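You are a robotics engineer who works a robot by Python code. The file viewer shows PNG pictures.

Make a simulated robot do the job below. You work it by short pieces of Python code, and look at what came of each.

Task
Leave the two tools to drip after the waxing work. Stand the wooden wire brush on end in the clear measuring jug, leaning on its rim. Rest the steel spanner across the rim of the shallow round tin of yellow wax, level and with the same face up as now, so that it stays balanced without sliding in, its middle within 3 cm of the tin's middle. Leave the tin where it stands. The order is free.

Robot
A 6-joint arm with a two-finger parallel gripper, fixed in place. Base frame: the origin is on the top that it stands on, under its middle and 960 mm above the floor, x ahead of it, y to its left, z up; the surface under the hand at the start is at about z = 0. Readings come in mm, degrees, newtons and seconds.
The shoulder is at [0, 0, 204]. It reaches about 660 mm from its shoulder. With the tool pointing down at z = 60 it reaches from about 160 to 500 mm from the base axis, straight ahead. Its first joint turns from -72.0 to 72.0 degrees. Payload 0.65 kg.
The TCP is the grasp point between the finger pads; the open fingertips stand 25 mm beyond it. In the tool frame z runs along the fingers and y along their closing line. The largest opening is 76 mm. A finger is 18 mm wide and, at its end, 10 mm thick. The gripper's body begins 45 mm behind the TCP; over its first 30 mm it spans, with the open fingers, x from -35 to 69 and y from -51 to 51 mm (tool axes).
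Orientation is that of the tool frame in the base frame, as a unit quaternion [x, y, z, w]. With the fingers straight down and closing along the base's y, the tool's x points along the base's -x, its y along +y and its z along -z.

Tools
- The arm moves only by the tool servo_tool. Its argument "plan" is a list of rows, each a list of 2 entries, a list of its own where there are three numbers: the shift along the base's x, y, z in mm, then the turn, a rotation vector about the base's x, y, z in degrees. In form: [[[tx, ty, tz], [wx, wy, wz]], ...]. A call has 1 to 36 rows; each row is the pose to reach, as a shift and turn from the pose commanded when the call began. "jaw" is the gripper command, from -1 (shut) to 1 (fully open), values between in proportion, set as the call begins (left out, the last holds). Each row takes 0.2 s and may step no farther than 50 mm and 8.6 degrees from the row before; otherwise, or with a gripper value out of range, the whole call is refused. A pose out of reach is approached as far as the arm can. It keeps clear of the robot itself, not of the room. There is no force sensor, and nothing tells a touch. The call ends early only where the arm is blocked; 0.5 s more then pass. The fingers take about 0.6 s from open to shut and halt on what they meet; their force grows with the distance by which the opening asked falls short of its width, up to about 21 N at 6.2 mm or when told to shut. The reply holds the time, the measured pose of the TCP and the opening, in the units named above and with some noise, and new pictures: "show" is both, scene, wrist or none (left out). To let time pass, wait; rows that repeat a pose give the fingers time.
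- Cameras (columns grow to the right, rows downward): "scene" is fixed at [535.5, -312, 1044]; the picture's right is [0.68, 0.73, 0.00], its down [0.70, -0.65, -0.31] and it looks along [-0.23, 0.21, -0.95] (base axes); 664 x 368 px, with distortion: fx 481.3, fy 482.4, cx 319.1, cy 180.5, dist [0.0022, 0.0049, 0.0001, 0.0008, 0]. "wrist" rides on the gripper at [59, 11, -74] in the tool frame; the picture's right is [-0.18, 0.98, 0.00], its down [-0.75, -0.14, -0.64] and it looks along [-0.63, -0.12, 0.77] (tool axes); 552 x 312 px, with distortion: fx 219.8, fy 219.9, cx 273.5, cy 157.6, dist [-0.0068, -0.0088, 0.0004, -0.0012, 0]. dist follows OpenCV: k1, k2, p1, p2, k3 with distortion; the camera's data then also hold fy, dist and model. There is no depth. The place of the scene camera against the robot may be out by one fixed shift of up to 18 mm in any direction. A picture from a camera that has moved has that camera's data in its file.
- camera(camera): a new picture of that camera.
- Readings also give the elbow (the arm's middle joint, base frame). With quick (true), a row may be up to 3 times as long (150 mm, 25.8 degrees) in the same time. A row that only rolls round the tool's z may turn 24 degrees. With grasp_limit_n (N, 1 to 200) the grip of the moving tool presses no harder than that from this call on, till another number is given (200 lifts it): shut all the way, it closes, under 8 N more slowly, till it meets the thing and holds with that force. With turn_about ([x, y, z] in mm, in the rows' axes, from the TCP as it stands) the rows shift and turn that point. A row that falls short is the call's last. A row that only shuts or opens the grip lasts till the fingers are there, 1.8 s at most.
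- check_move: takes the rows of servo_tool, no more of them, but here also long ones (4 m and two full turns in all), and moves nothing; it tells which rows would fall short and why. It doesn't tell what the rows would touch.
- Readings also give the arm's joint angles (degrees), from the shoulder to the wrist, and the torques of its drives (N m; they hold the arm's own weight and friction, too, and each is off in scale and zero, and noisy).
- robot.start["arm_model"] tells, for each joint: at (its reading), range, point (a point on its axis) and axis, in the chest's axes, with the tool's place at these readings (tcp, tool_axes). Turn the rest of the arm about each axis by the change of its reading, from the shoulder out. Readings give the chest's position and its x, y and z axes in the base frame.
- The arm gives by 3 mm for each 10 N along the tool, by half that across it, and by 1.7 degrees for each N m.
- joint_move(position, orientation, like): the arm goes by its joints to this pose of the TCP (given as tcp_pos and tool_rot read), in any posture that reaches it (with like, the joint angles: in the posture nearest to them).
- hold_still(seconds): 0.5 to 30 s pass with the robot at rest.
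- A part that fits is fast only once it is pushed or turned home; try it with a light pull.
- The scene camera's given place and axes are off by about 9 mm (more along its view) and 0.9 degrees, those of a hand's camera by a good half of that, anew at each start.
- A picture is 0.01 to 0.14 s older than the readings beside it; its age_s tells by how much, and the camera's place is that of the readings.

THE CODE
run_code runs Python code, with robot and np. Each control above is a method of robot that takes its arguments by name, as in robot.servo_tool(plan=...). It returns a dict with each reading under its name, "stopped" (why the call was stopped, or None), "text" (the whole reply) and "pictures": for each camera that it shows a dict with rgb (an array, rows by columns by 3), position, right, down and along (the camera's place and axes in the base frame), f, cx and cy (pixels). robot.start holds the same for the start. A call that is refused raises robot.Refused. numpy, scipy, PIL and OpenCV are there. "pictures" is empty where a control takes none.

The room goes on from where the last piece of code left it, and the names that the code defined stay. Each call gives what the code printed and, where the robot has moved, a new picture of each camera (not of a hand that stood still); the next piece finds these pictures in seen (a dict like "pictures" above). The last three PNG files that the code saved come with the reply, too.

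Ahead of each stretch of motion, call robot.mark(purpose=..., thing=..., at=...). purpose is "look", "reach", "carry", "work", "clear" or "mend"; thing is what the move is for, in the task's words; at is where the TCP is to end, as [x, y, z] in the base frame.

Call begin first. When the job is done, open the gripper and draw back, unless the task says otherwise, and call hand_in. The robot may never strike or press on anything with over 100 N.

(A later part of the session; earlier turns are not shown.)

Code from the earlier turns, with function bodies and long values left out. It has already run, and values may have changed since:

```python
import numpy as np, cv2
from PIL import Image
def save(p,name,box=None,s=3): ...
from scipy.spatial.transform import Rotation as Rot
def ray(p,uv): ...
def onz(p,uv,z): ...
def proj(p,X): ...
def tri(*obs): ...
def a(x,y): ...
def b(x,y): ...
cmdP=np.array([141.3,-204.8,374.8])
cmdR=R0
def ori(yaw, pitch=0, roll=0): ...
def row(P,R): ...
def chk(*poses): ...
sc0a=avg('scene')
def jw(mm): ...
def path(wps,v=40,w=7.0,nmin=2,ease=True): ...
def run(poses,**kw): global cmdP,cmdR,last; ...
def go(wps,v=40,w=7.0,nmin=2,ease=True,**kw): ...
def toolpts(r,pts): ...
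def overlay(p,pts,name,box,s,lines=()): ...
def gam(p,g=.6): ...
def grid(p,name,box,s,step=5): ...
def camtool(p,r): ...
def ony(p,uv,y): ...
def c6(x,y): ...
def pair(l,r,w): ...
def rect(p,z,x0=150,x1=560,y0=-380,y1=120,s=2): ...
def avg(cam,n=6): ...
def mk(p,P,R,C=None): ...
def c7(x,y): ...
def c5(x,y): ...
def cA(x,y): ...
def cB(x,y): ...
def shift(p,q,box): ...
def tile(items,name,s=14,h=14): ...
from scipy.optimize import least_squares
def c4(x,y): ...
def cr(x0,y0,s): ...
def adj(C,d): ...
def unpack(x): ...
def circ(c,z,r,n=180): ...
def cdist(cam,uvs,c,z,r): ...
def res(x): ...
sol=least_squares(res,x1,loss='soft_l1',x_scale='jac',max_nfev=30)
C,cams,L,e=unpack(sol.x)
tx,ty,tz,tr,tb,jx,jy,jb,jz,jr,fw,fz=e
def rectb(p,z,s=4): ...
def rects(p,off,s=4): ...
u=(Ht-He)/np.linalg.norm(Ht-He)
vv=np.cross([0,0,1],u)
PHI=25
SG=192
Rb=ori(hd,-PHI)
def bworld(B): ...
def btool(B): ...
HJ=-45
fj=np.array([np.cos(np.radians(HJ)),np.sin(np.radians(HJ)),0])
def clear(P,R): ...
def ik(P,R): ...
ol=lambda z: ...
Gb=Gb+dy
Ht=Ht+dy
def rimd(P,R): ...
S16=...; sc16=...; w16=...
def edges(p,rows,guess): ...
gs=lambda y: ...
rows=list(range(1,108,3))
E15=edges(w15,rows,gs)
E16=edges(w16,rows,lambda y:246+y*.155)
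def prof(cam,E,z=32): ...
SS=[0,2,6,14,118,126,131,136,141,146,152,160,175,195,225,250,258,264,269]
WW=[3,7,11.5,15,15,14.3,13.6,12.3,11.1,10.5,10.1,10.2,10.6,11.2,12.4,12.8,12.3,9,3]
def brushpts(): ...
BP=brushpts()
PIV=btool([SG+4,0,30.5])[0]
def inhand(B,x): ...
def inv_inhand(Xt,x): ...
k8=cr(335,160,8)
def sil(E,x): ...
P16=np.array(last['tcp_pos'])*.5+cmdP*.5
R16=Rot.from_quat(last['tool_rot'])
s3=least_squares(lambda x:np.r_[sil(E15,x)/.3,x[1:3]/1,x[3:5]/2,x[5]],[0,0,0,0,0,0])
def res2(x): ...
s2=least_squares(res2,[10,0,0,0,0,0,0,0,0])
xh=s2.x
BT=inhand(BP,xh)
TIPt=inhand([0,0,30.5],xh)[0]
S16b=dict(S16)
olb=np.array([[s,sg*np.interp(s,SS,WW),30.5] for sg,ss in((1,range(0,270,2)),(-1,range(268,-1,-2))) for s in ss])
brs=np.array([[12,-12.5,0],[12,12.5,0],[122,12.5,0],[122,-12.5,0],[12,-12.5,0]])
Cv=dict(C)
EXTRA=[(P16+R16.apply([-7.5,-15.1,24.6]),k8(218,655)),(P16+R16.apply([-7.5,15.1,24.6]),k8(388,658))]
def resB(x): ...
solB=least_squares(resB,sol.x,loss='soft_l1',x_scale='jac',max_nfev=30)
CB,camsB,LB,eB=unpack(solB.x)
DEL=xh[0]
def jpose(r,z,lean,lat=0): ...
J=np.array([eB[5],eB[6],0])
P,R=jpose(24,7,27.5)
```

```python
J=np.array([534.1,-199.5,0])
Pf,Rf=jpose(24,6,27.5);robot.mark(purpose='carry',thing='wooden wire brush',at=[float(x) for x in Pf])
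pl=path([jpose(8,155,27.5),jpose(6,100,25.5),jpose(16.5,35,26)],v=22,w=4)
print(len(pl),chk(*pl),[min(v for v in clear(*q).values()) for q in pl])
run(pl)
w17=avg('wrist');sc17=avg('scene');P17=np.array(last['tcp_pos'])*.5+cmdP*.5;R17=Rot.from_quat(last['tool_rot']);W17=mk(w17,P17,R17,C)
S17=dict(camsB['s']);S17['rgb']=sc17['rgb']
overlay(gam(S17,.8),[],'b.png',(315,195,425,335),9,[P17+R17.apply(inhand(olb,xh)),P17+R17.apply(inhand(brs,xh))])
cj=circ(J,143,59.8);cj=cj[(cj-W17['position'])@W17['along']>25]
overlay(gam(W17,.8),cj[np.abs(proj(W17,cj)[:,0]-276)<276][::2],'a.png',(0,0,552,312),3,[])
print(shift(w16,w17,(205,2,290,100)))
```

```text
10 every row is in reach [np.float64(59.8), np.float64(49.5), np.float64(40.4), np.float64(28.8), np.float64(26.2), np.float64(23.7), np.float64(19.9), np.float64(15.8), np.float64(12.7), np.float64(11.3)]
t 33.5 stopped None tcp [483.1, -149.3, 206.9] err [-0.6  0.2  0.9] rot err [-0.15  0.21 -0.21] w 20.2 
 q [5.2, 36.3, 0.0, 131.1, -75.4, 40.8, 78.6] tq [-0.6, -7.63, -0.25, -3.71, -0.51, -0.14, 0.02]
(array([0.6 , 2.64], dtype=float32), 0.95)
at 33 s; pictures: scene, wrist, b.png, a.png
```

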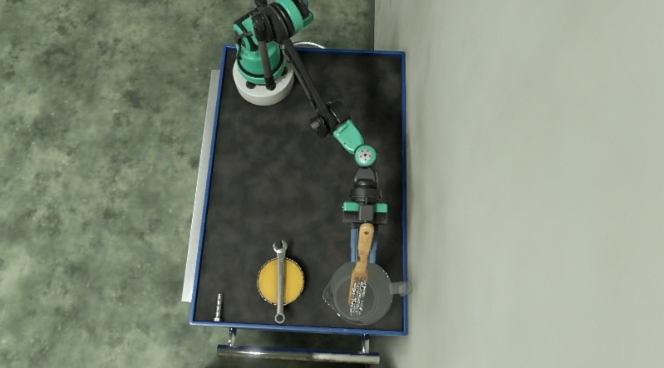

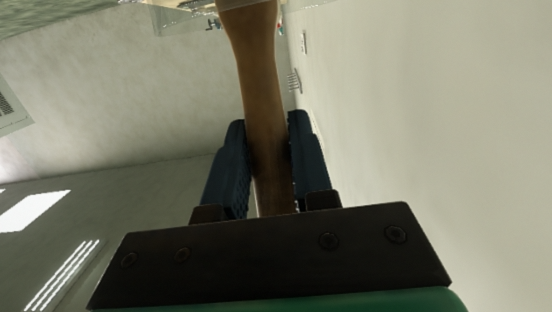

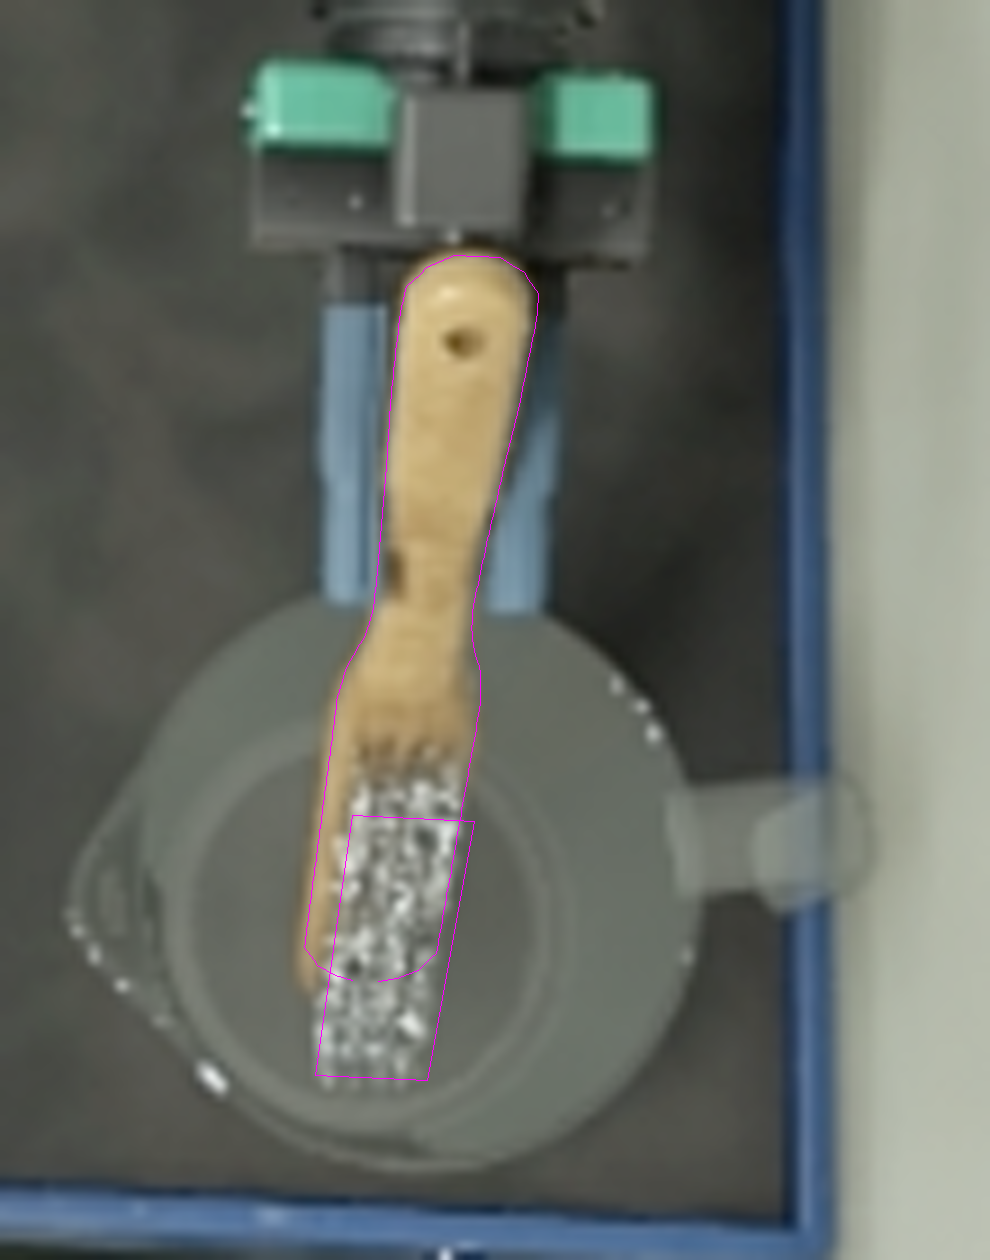

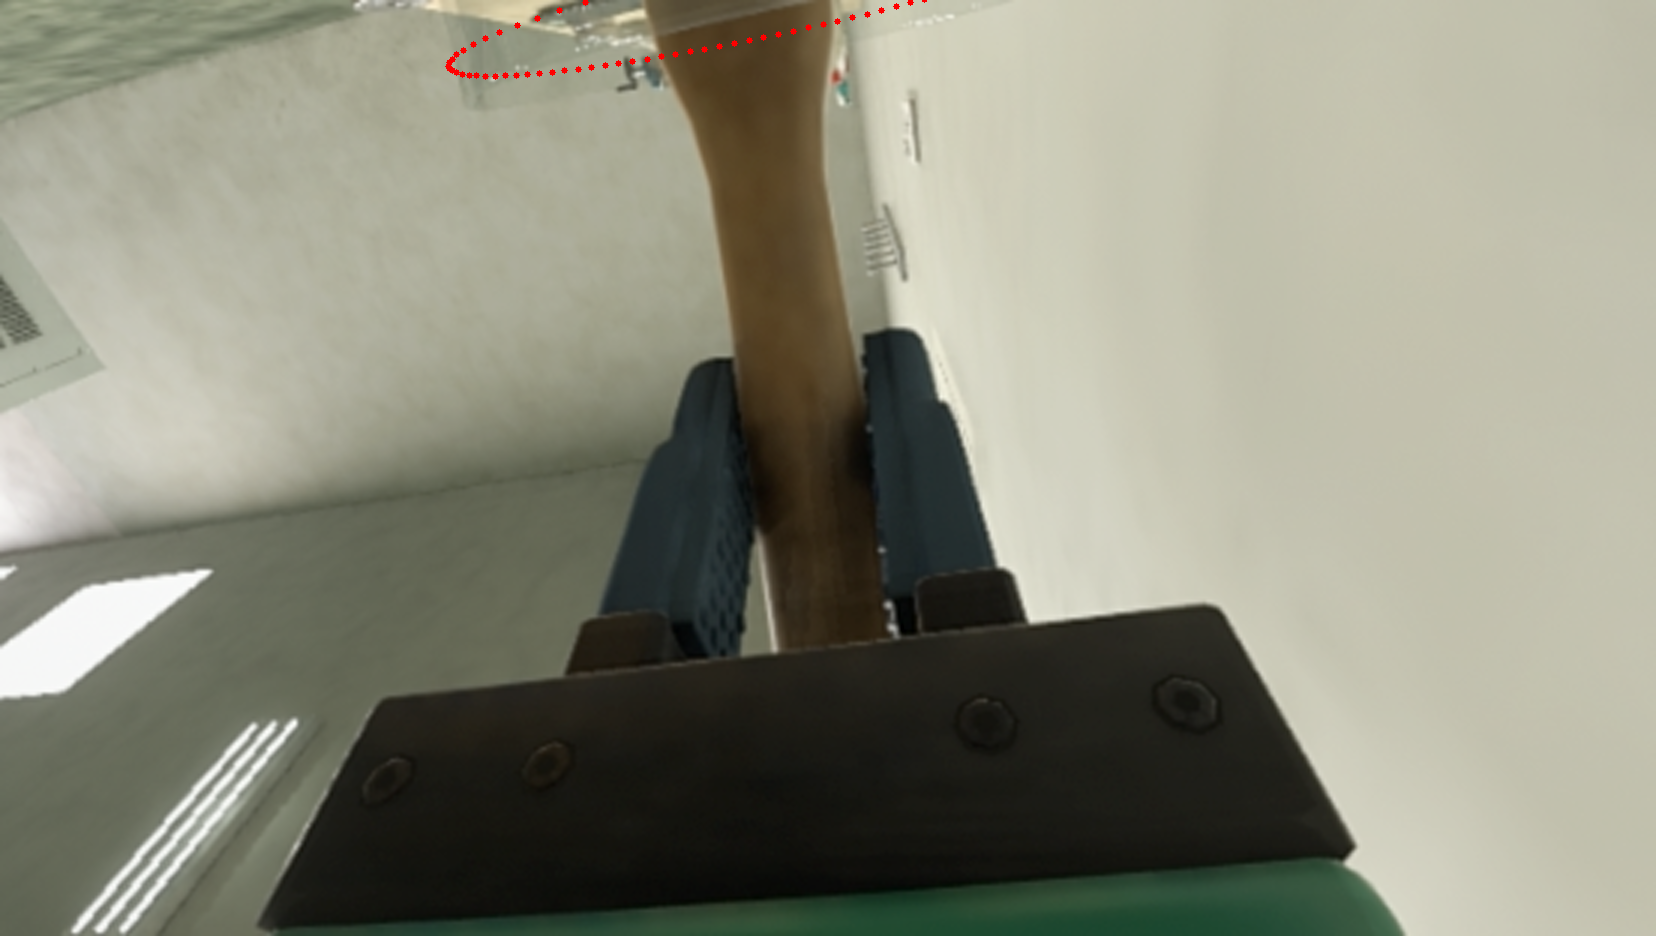

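```python
pl=path([jpose(22.5,6,27.6,0.5)],v=8,w=2,nmin=4)
print(len(pl),{k:float(v) for k,v in clear(*pl[-1]).items()})
run(pl)
w18=avg('wrist');sc18=avg('scene');P18=np.array(last['tcp_pos'])*.5+cmdP*.5;R18=Rot.from_quat(last['tool_rot']);W18=mk(w18,P18,R18,C)
S18=dict(camsB['s']);S18['rgb']=sc18['rgb']
overlay(gam(S18,.8),[],'b.png',(315,195,425,335),9,[P18+R18.apply(inhand(olb,xh)),P18+R18.apply(inhand(brs,xh)),circ(J,143,59.8)])
cj=circ(J,141,59.8)
overlay(gam(W18,.8),cj[::2],'a.png',(100,0,420,230),5,[])
E17=edges(w17,rows[6:],lambda y:246+y*.155);print((E17-E16[6:])[::3].round(1))
```

```text
6 {'near': 0.7, 'far': 4.1, 'floor': -0.2}
t 34.8 stopped None tcp [483.8, -149.3, 177.1] err [-1.1  0.8  2.6] rot err [-0.32 -0.15  0.02] w 20.2 
 q [5.2, 43.5, 0.0, 138.7, -78.4, 40.4, 81.1] tq [0.14, -5.09, -0.14, -2.04, 0.98, 0.14, -0.02]
[[ 0.  -0.5  0. ]
 [ 0.  -0.7  1.5]
 [ 0.  -0.1 -0. ]
 [ 0.  -0.1 -0.1]
 [ 0.  -0.1  0. ]
 [ 0.  -0.  -0. ]
 [ 0.  -0.1  0. ]
 [ 0.  -0.   0. ]
 [ 0.  -0.1  0. ]
 [ 0.  -0.1  0. ]]
at 35 s; pictures: scene, wrist, b.png, a.png
```

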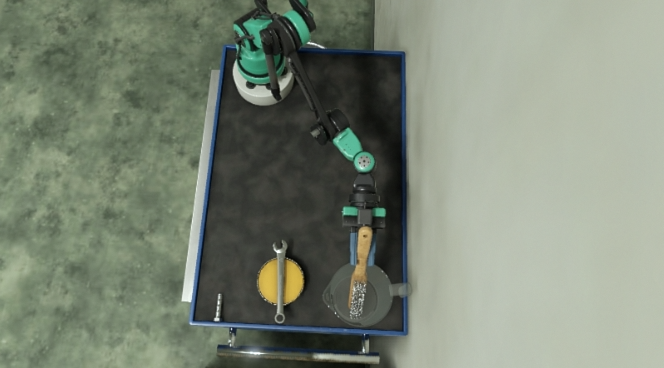

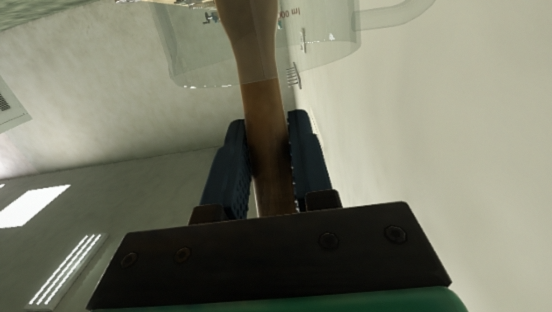

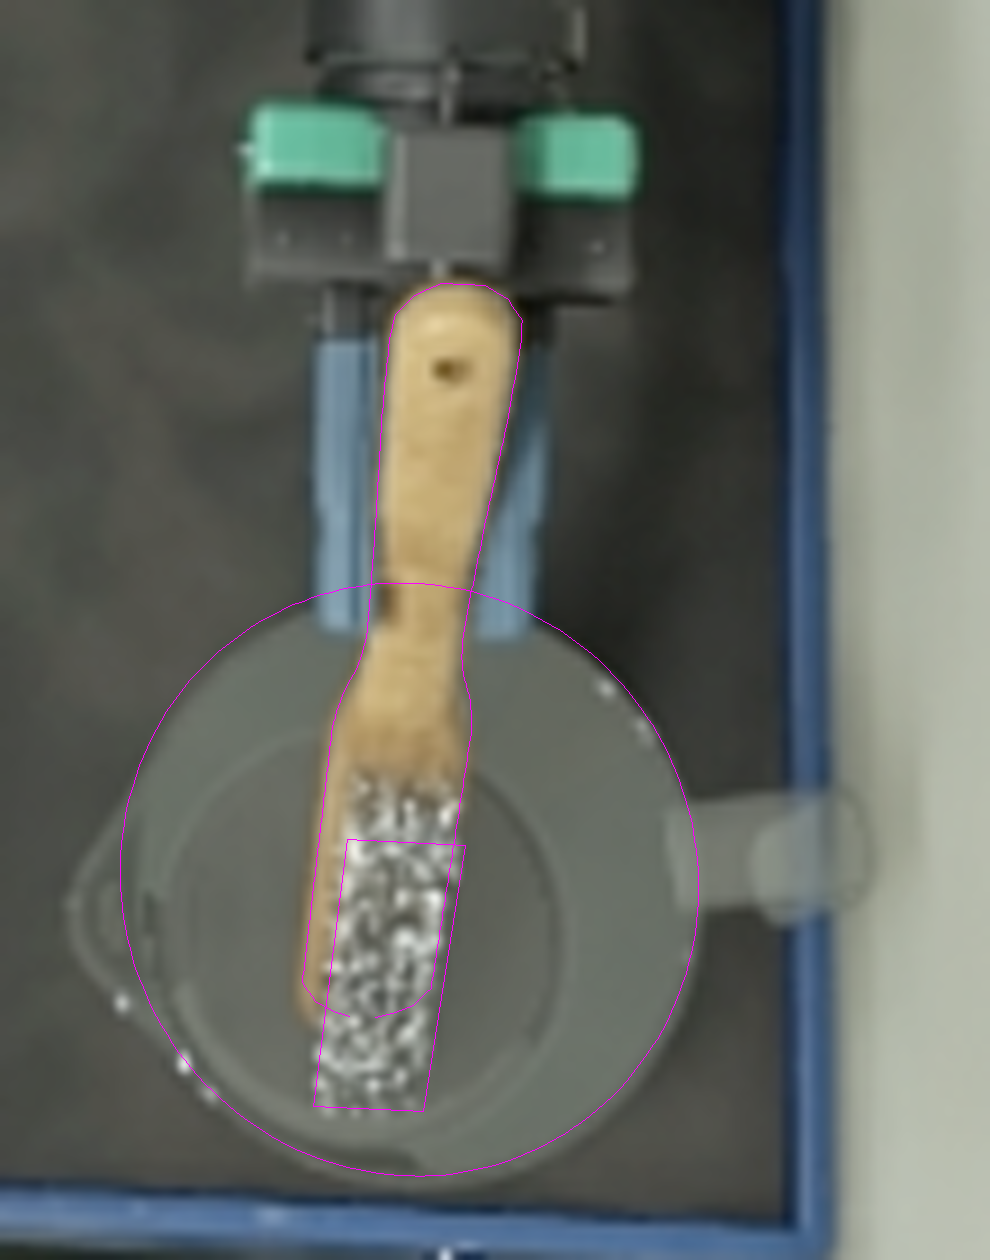

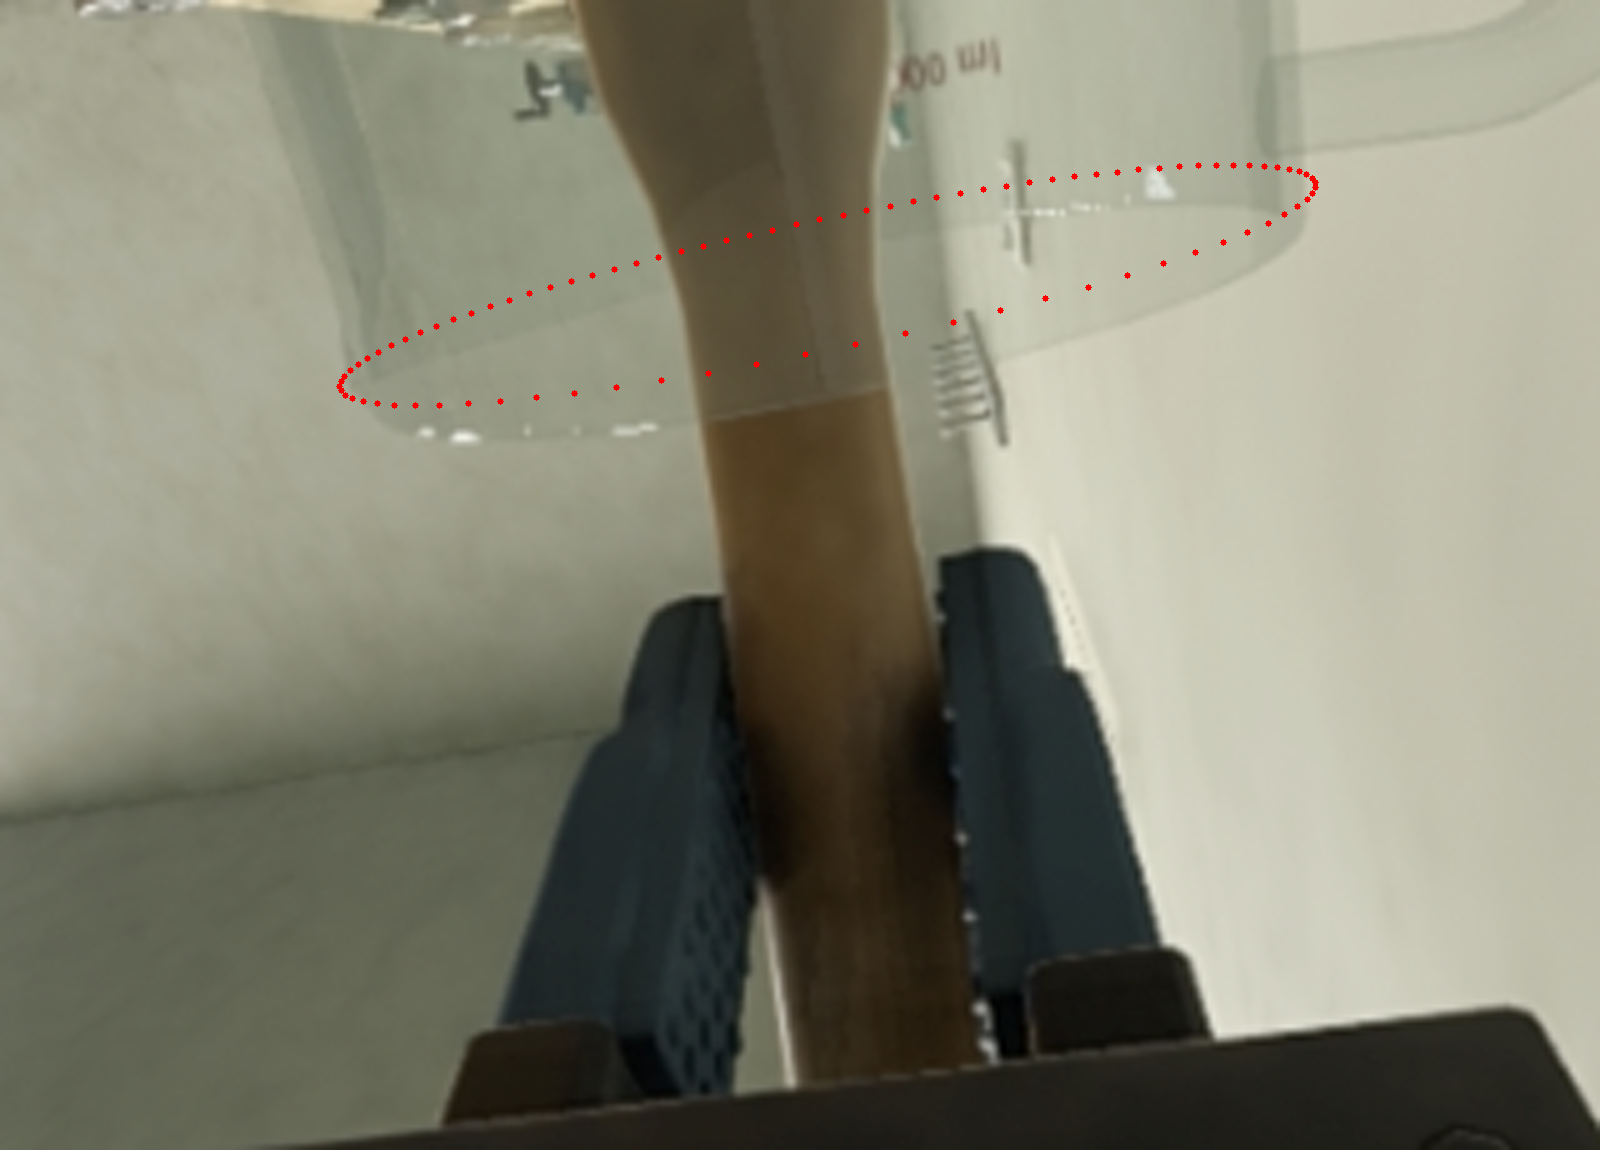

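```python
f=lambda p:cv2.resize(np.clip((p['rgb'][250:332,315:420].astype(float)-45)*2.6,0,255).astype(np.uint8),None,fx=8,fy=8,interpolation=cv2.INTER_CUBIC)
Image.fromarray(np.vstack([np.hstack([f(sc0a),f(sc17)]),np.hstack([f(sc16),f(sc18)])])).save('a.png')
z5=cr(100,0,5)
rp=[z5(*q) for q in[(425,433),(465,437),(530,432),(635,430),(720,420),(800,406),(885,387),(1000,358),(1100,330),(1200,293),(1280,252),(1303,225),(1270,208),(1200,205),(1080,208),(1020,214),(900,238),(660,290),(550,320),(450,350)]]
W18=mk(w18,last['tcp_pos'],R18,C);print(W18['position'],w18['position'])
for nm,pts in[('all',rp),('no spout',rp[3:-2])]:
    s=least_squares(lambda x:cdist(W18,[np.array(q) for q in pts],x[:2],x[2],59.3),[536,-201,146]);print(nm,s.x.round(1),((np.r_[s.x[:2],0]-J)@fj).round(1),s.fun.round(1))
for bx in[(392,278,415,300),(320,285,335,310),(375,262,395,282),(340,315,380,328)]: print(bx,shift(sc0a,sc17,bx),shift(sc17,sc18,bx))
g=lambda p:cv2.resize(np.clip((p['rgb'][0:110,130:450].astype(float)-110)*2.6,0,255).astype(np.uint8),None,fx=5,fy=5,interpolation=cv2.INTER_CUBIC)
Image.fromarray(np.vstack([g(w17),g(w18)])).save('b.png')
```

```text
[433.79283638 -79.87314637 125.15943509] [433.6 -83.6 127.6]
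all [ 537.9 -202.5  147.3] 4.8 [ 0.3  0.3  1.1 -0.3 -0.7 -0.6 -0.2  0.1 -0.   0.3  0.4 -0.5  0.2  0.9
  0.2  0.   1.   0.6 -0.1 -1.9]
no spout [ 538.7 -202.9  147.6] 5.6 [-0.1 -0.5 -0.4  0.   0.3  0.3  0.6  0.6 -0.6 -0.   0.6 -0.  -0.2  0.8
  0.3]
(392, 278, 415, 300) (array([0.  , 0.02], dtype=float32), 0.998) (array([-0.18,  1.52], dtype=float32), 0.993)
(320, 285, 335, 310) (array([-0.  , -0.01], dtype=float32), 0.999) (array([-0.09,  1.7 ], dtype=float32), 0.875)
(375, 262, 395, 282) (array([0.05, 0.04], dtype=float32), 0.984) (array([-0.86,  0.77], dtype=float32), 0.969)
(340, 315, 380, 328) (array([-0.02, -0.01], dtype=float32), 0.989) (array([-0.11,  1.67], dtype=float32), 0.946)
at 35 s; pictures: a.png, b.png
```

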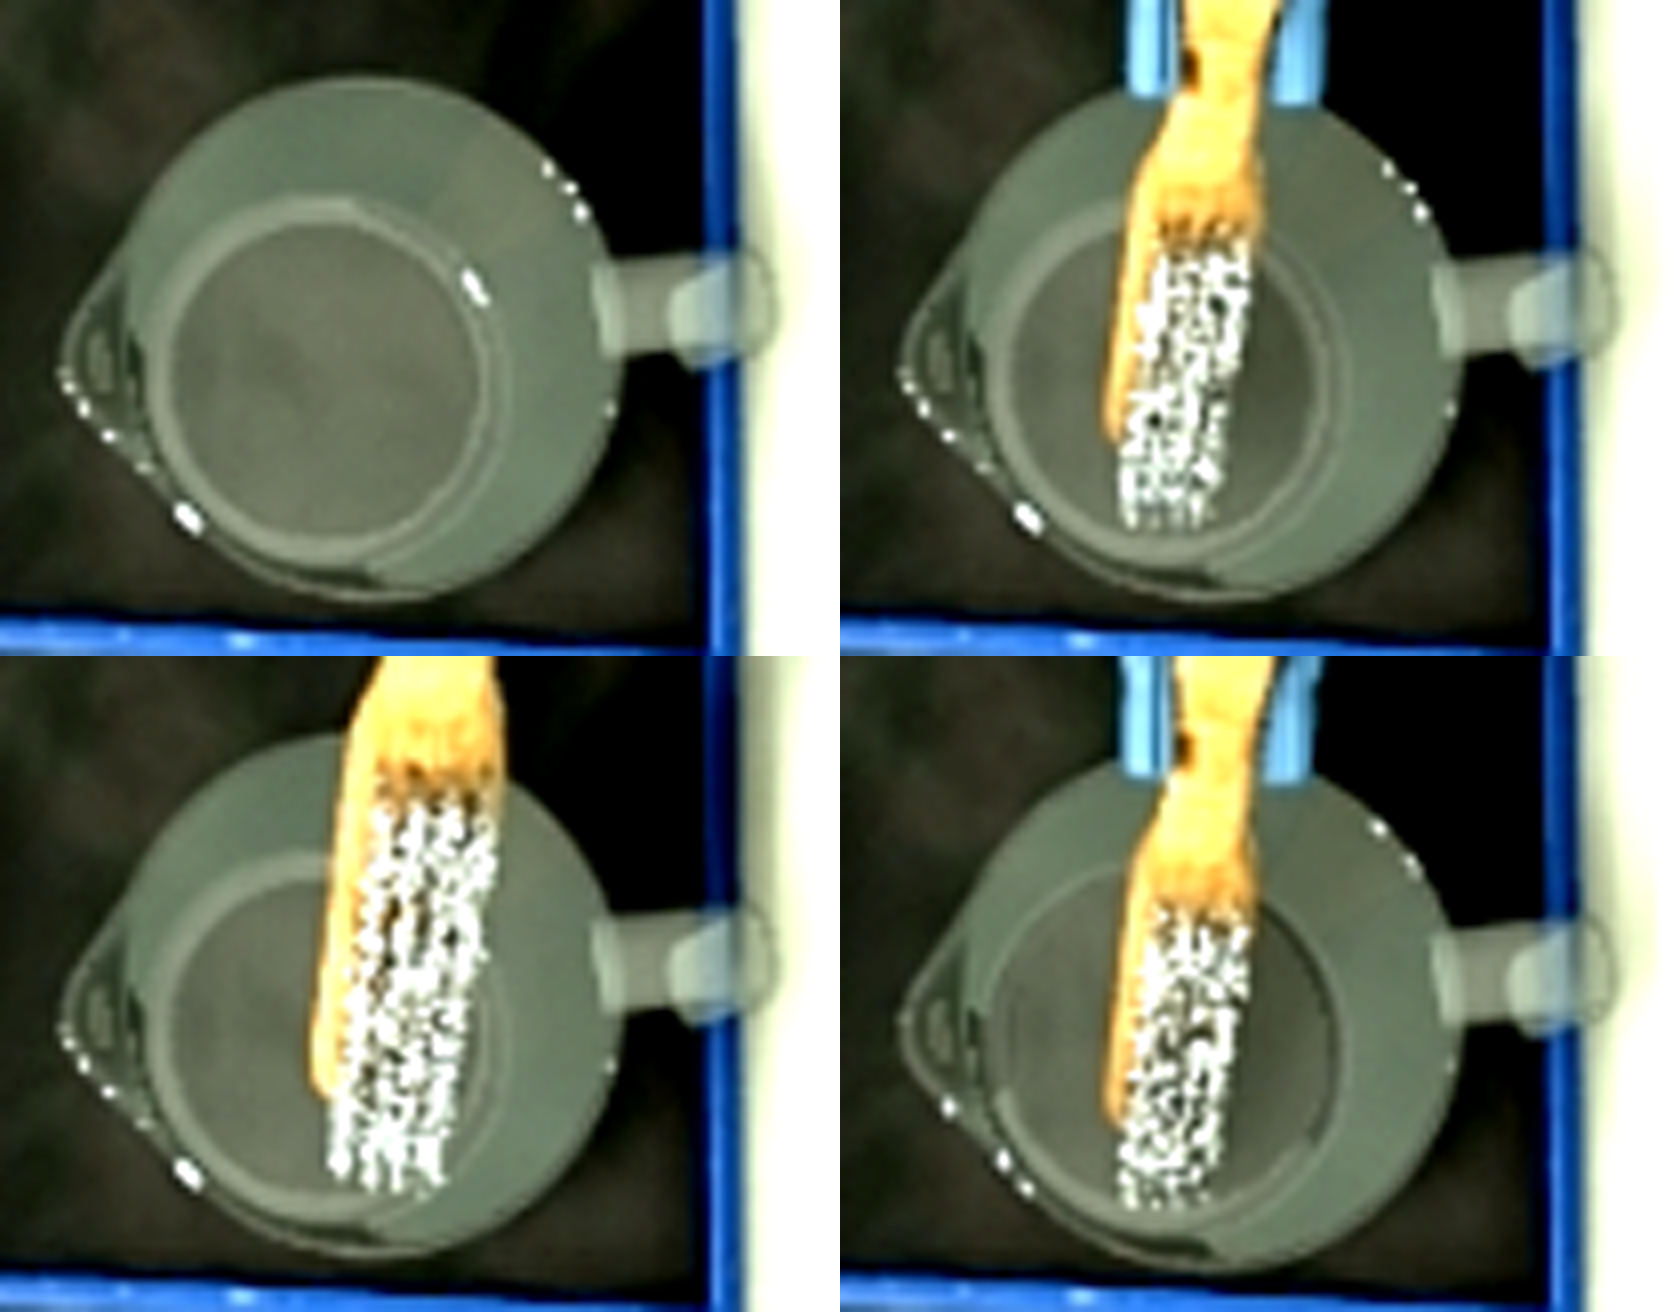

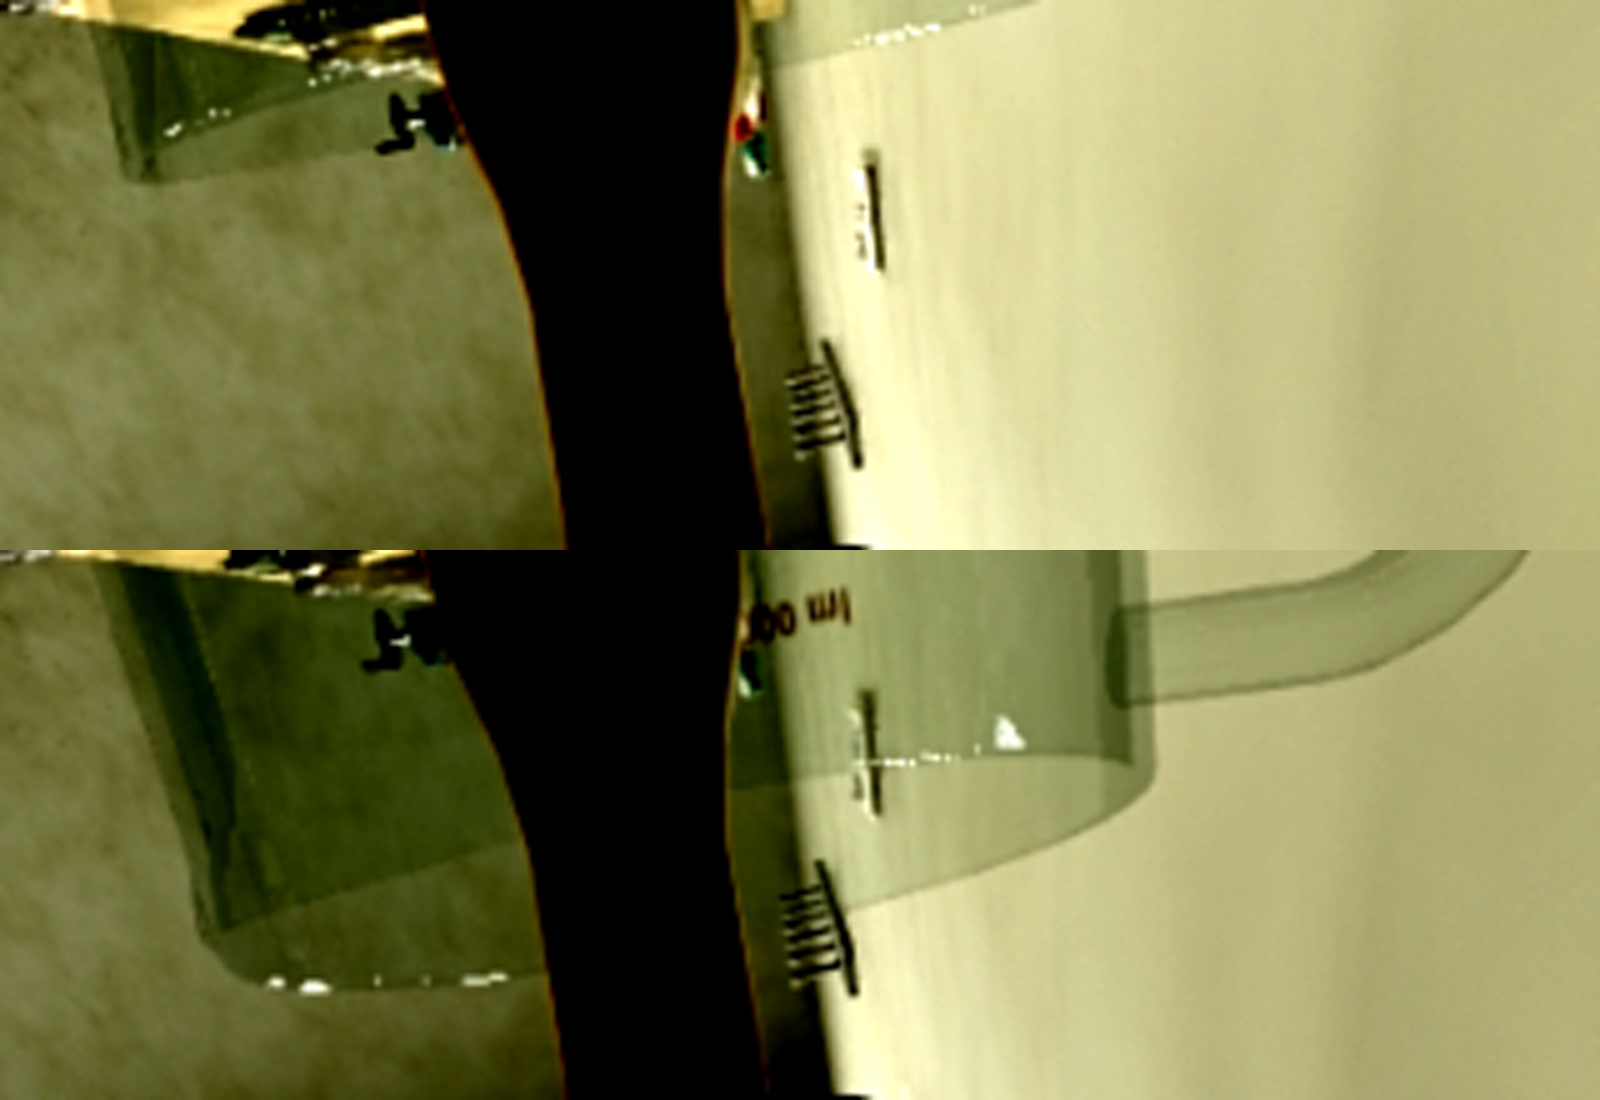

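```python
run([(cmdP+[0,0,3.2],cmdR)])
w19=avg('wrist');sc19=avg('scene')
for bx in[(392,278,415,300),(320,285,335,310),(340,315,380,328)]: print(bx,shift(sc17,sc19,bx))
Image.fromarray(np.vstack([np.hstack([f(sc17),f(sc18)]),np.hstack([f(sc0a),f(sc19)])])).save('a.png')
save(np.vstack([gam(q,.8)['rgb'][0:130,130:450] for q in(w18,w19)]),'b.png',None,5)
```

```text
t 35.4 stopped None tcp [485.5, -150.2, 177.1] err [ 0.6 -0.1 -0.6] rot err [-0.09 -0.25  0.08] w 20.2 
 q [5.3, 43.2, 0.0, 138.5, -78.1, 40.2, 81.0] tq [-0.58, -7.19, -0.18, -3.68, -0.41, -0.05, -0.02]
(392, 278, 415, 300) (array([-0.11,  1.64], dtype=float32), 0.996)
(320, 285, 335, 310) (array([-0.28,  1.47], dtype=float32), 0.793)
(340, 315, 380, 328) (array([-0.03,  1.86], dtype=float32), 0.938)
at 35 s; pictures: scene, wrist, a.png, b.png
```

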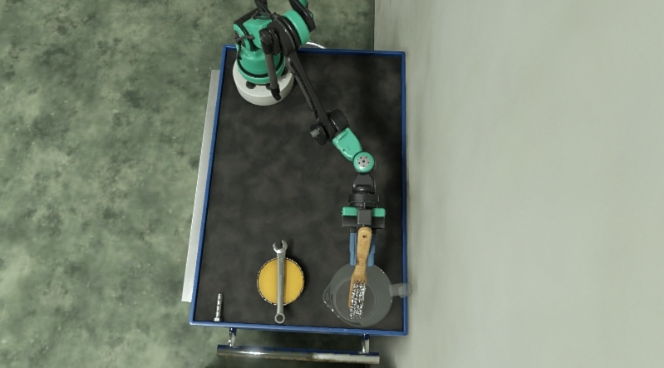

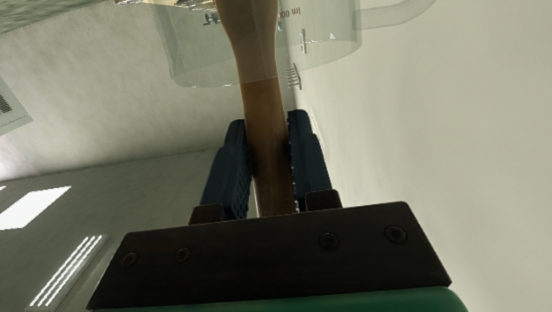

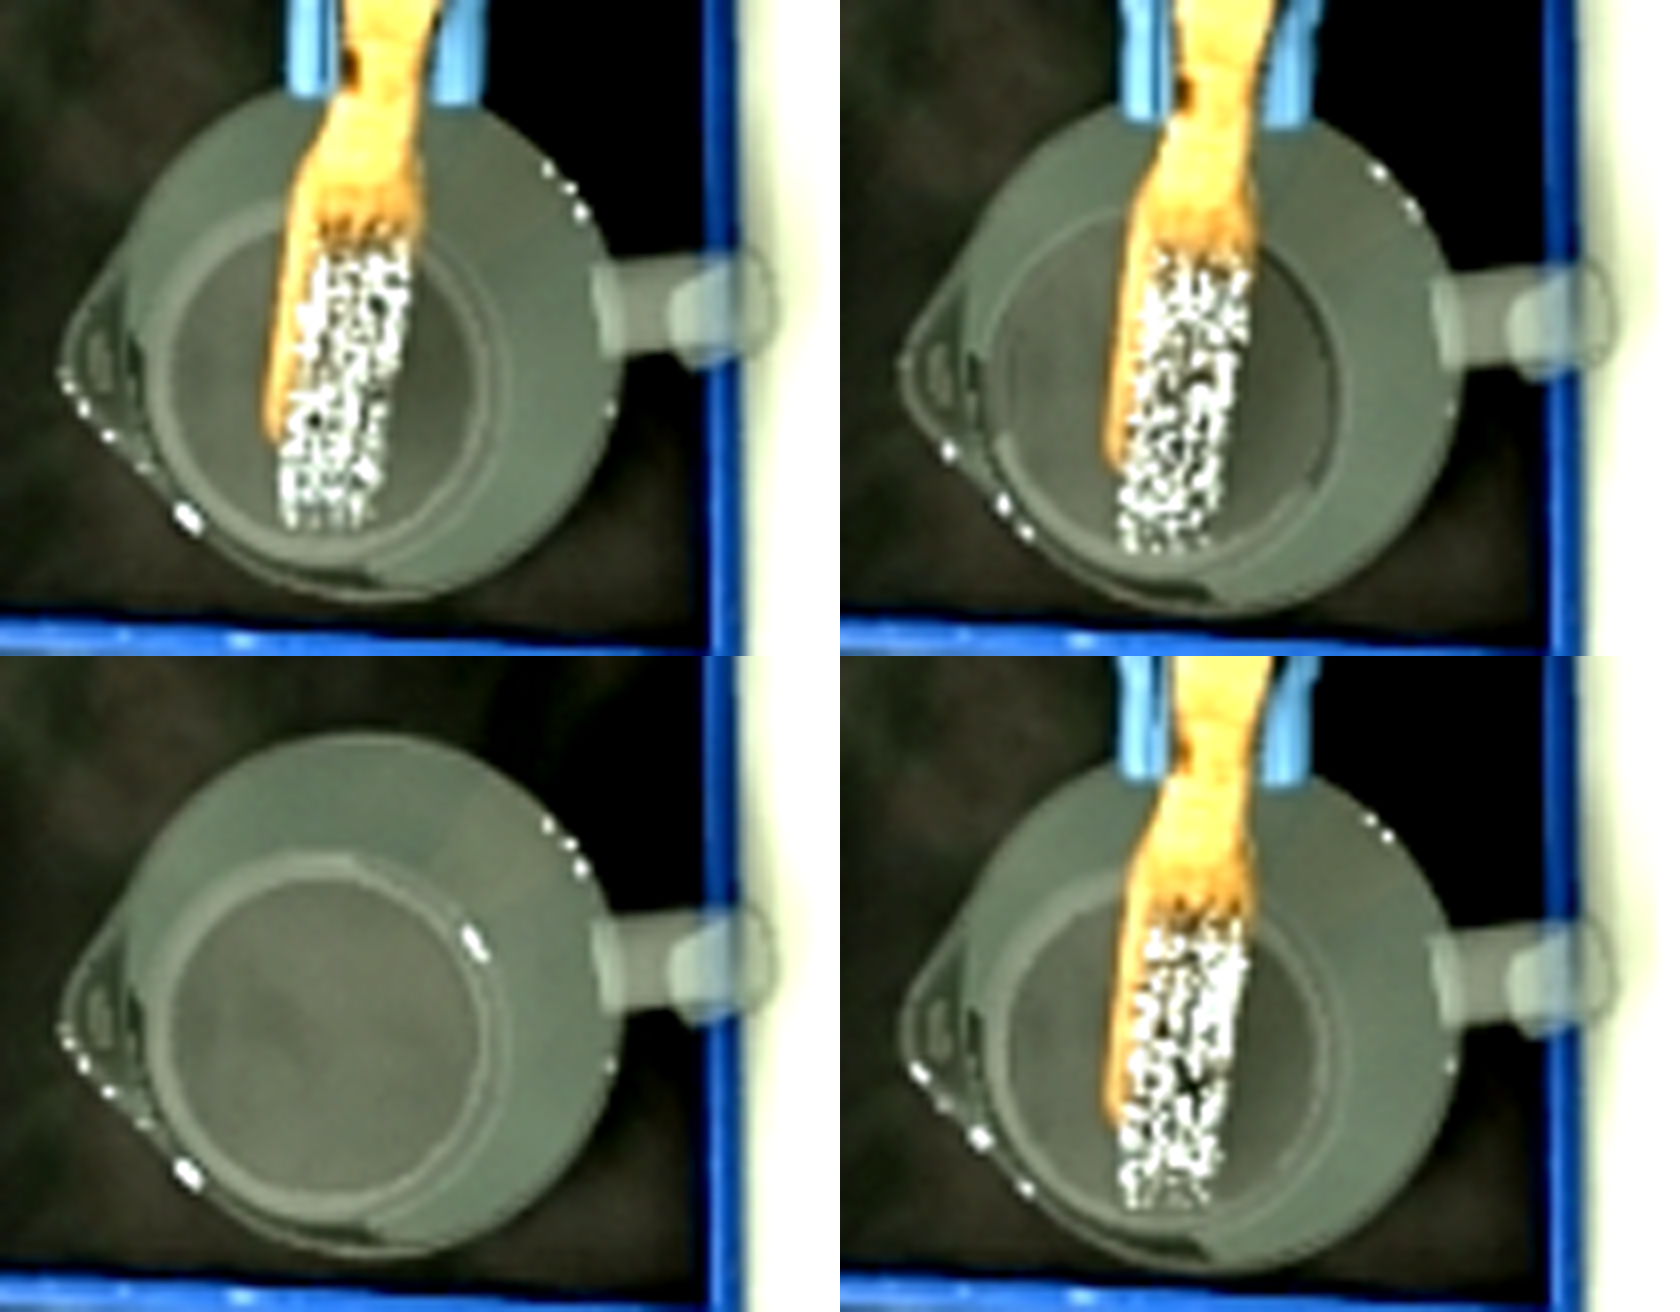

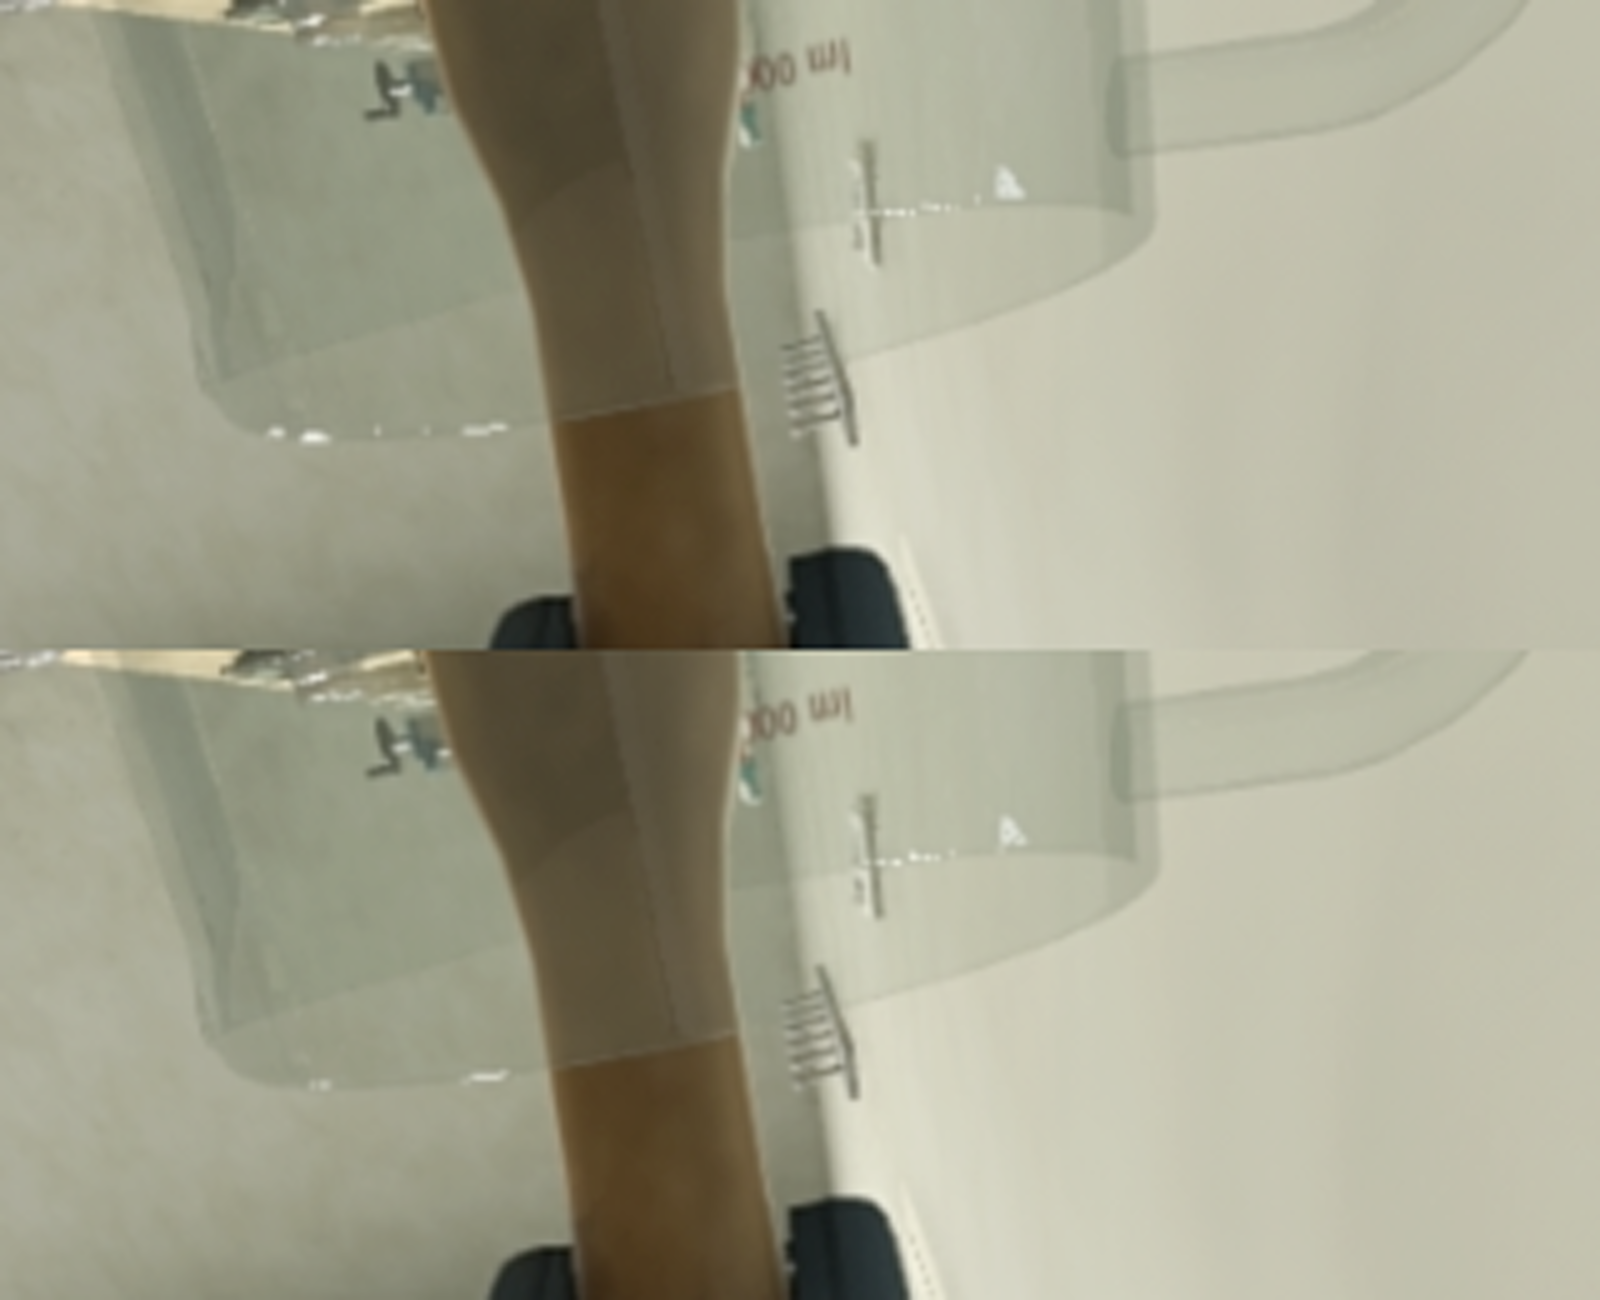

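```python
back=cmdP-75*cmdR.apply([0,0,1])+[0,0,10]
robot.mark(purpose='clear',thing='wooden wire brush',at=[float(x) for x in back])
run([(cmdP,cmdR)],jaw=1)
w20=avg('wrist');sc20=avg('scene')
for bx in[(392,278,415,300),(320,285,335,310),(340,315,380,328)]: print(bx,shift(sc19,sc20,bx))
save(np.hstack([gam(q,.8)['rgb'][195:335,315:425] for q in(sc19,sc20)]),'a.png',None,7)
save(gam(w20,.8),'b.png',(100,0,450,230),4)
```

```text
t 36.6 stopped None tcp [485.6, -149.9, 177.0] err [ 0.7  0.2 -0.7] rot err [-0.06 -0.17  0.05] w 75.9 
 q [5.2, 43.3, 0.0, 138.5, -78.2, 40.4, 81.0] tq [-0.18, -7.4, -0.13, -3.58, -0.35, -0.14, 0.01]
(392, 278, 415, 300) (array([ 0.03, -0.03], dtype=float32), 0.999)
(320, 285, 335, 310) (array([-0.16,  0.06], dtype=float32), 0.872)
(340, 315, 380, 328) (array([-0.05,  0.08], dtype=float32), 0.952)
at 37 s; pictures: scene, wrist, a.png, b.png
```

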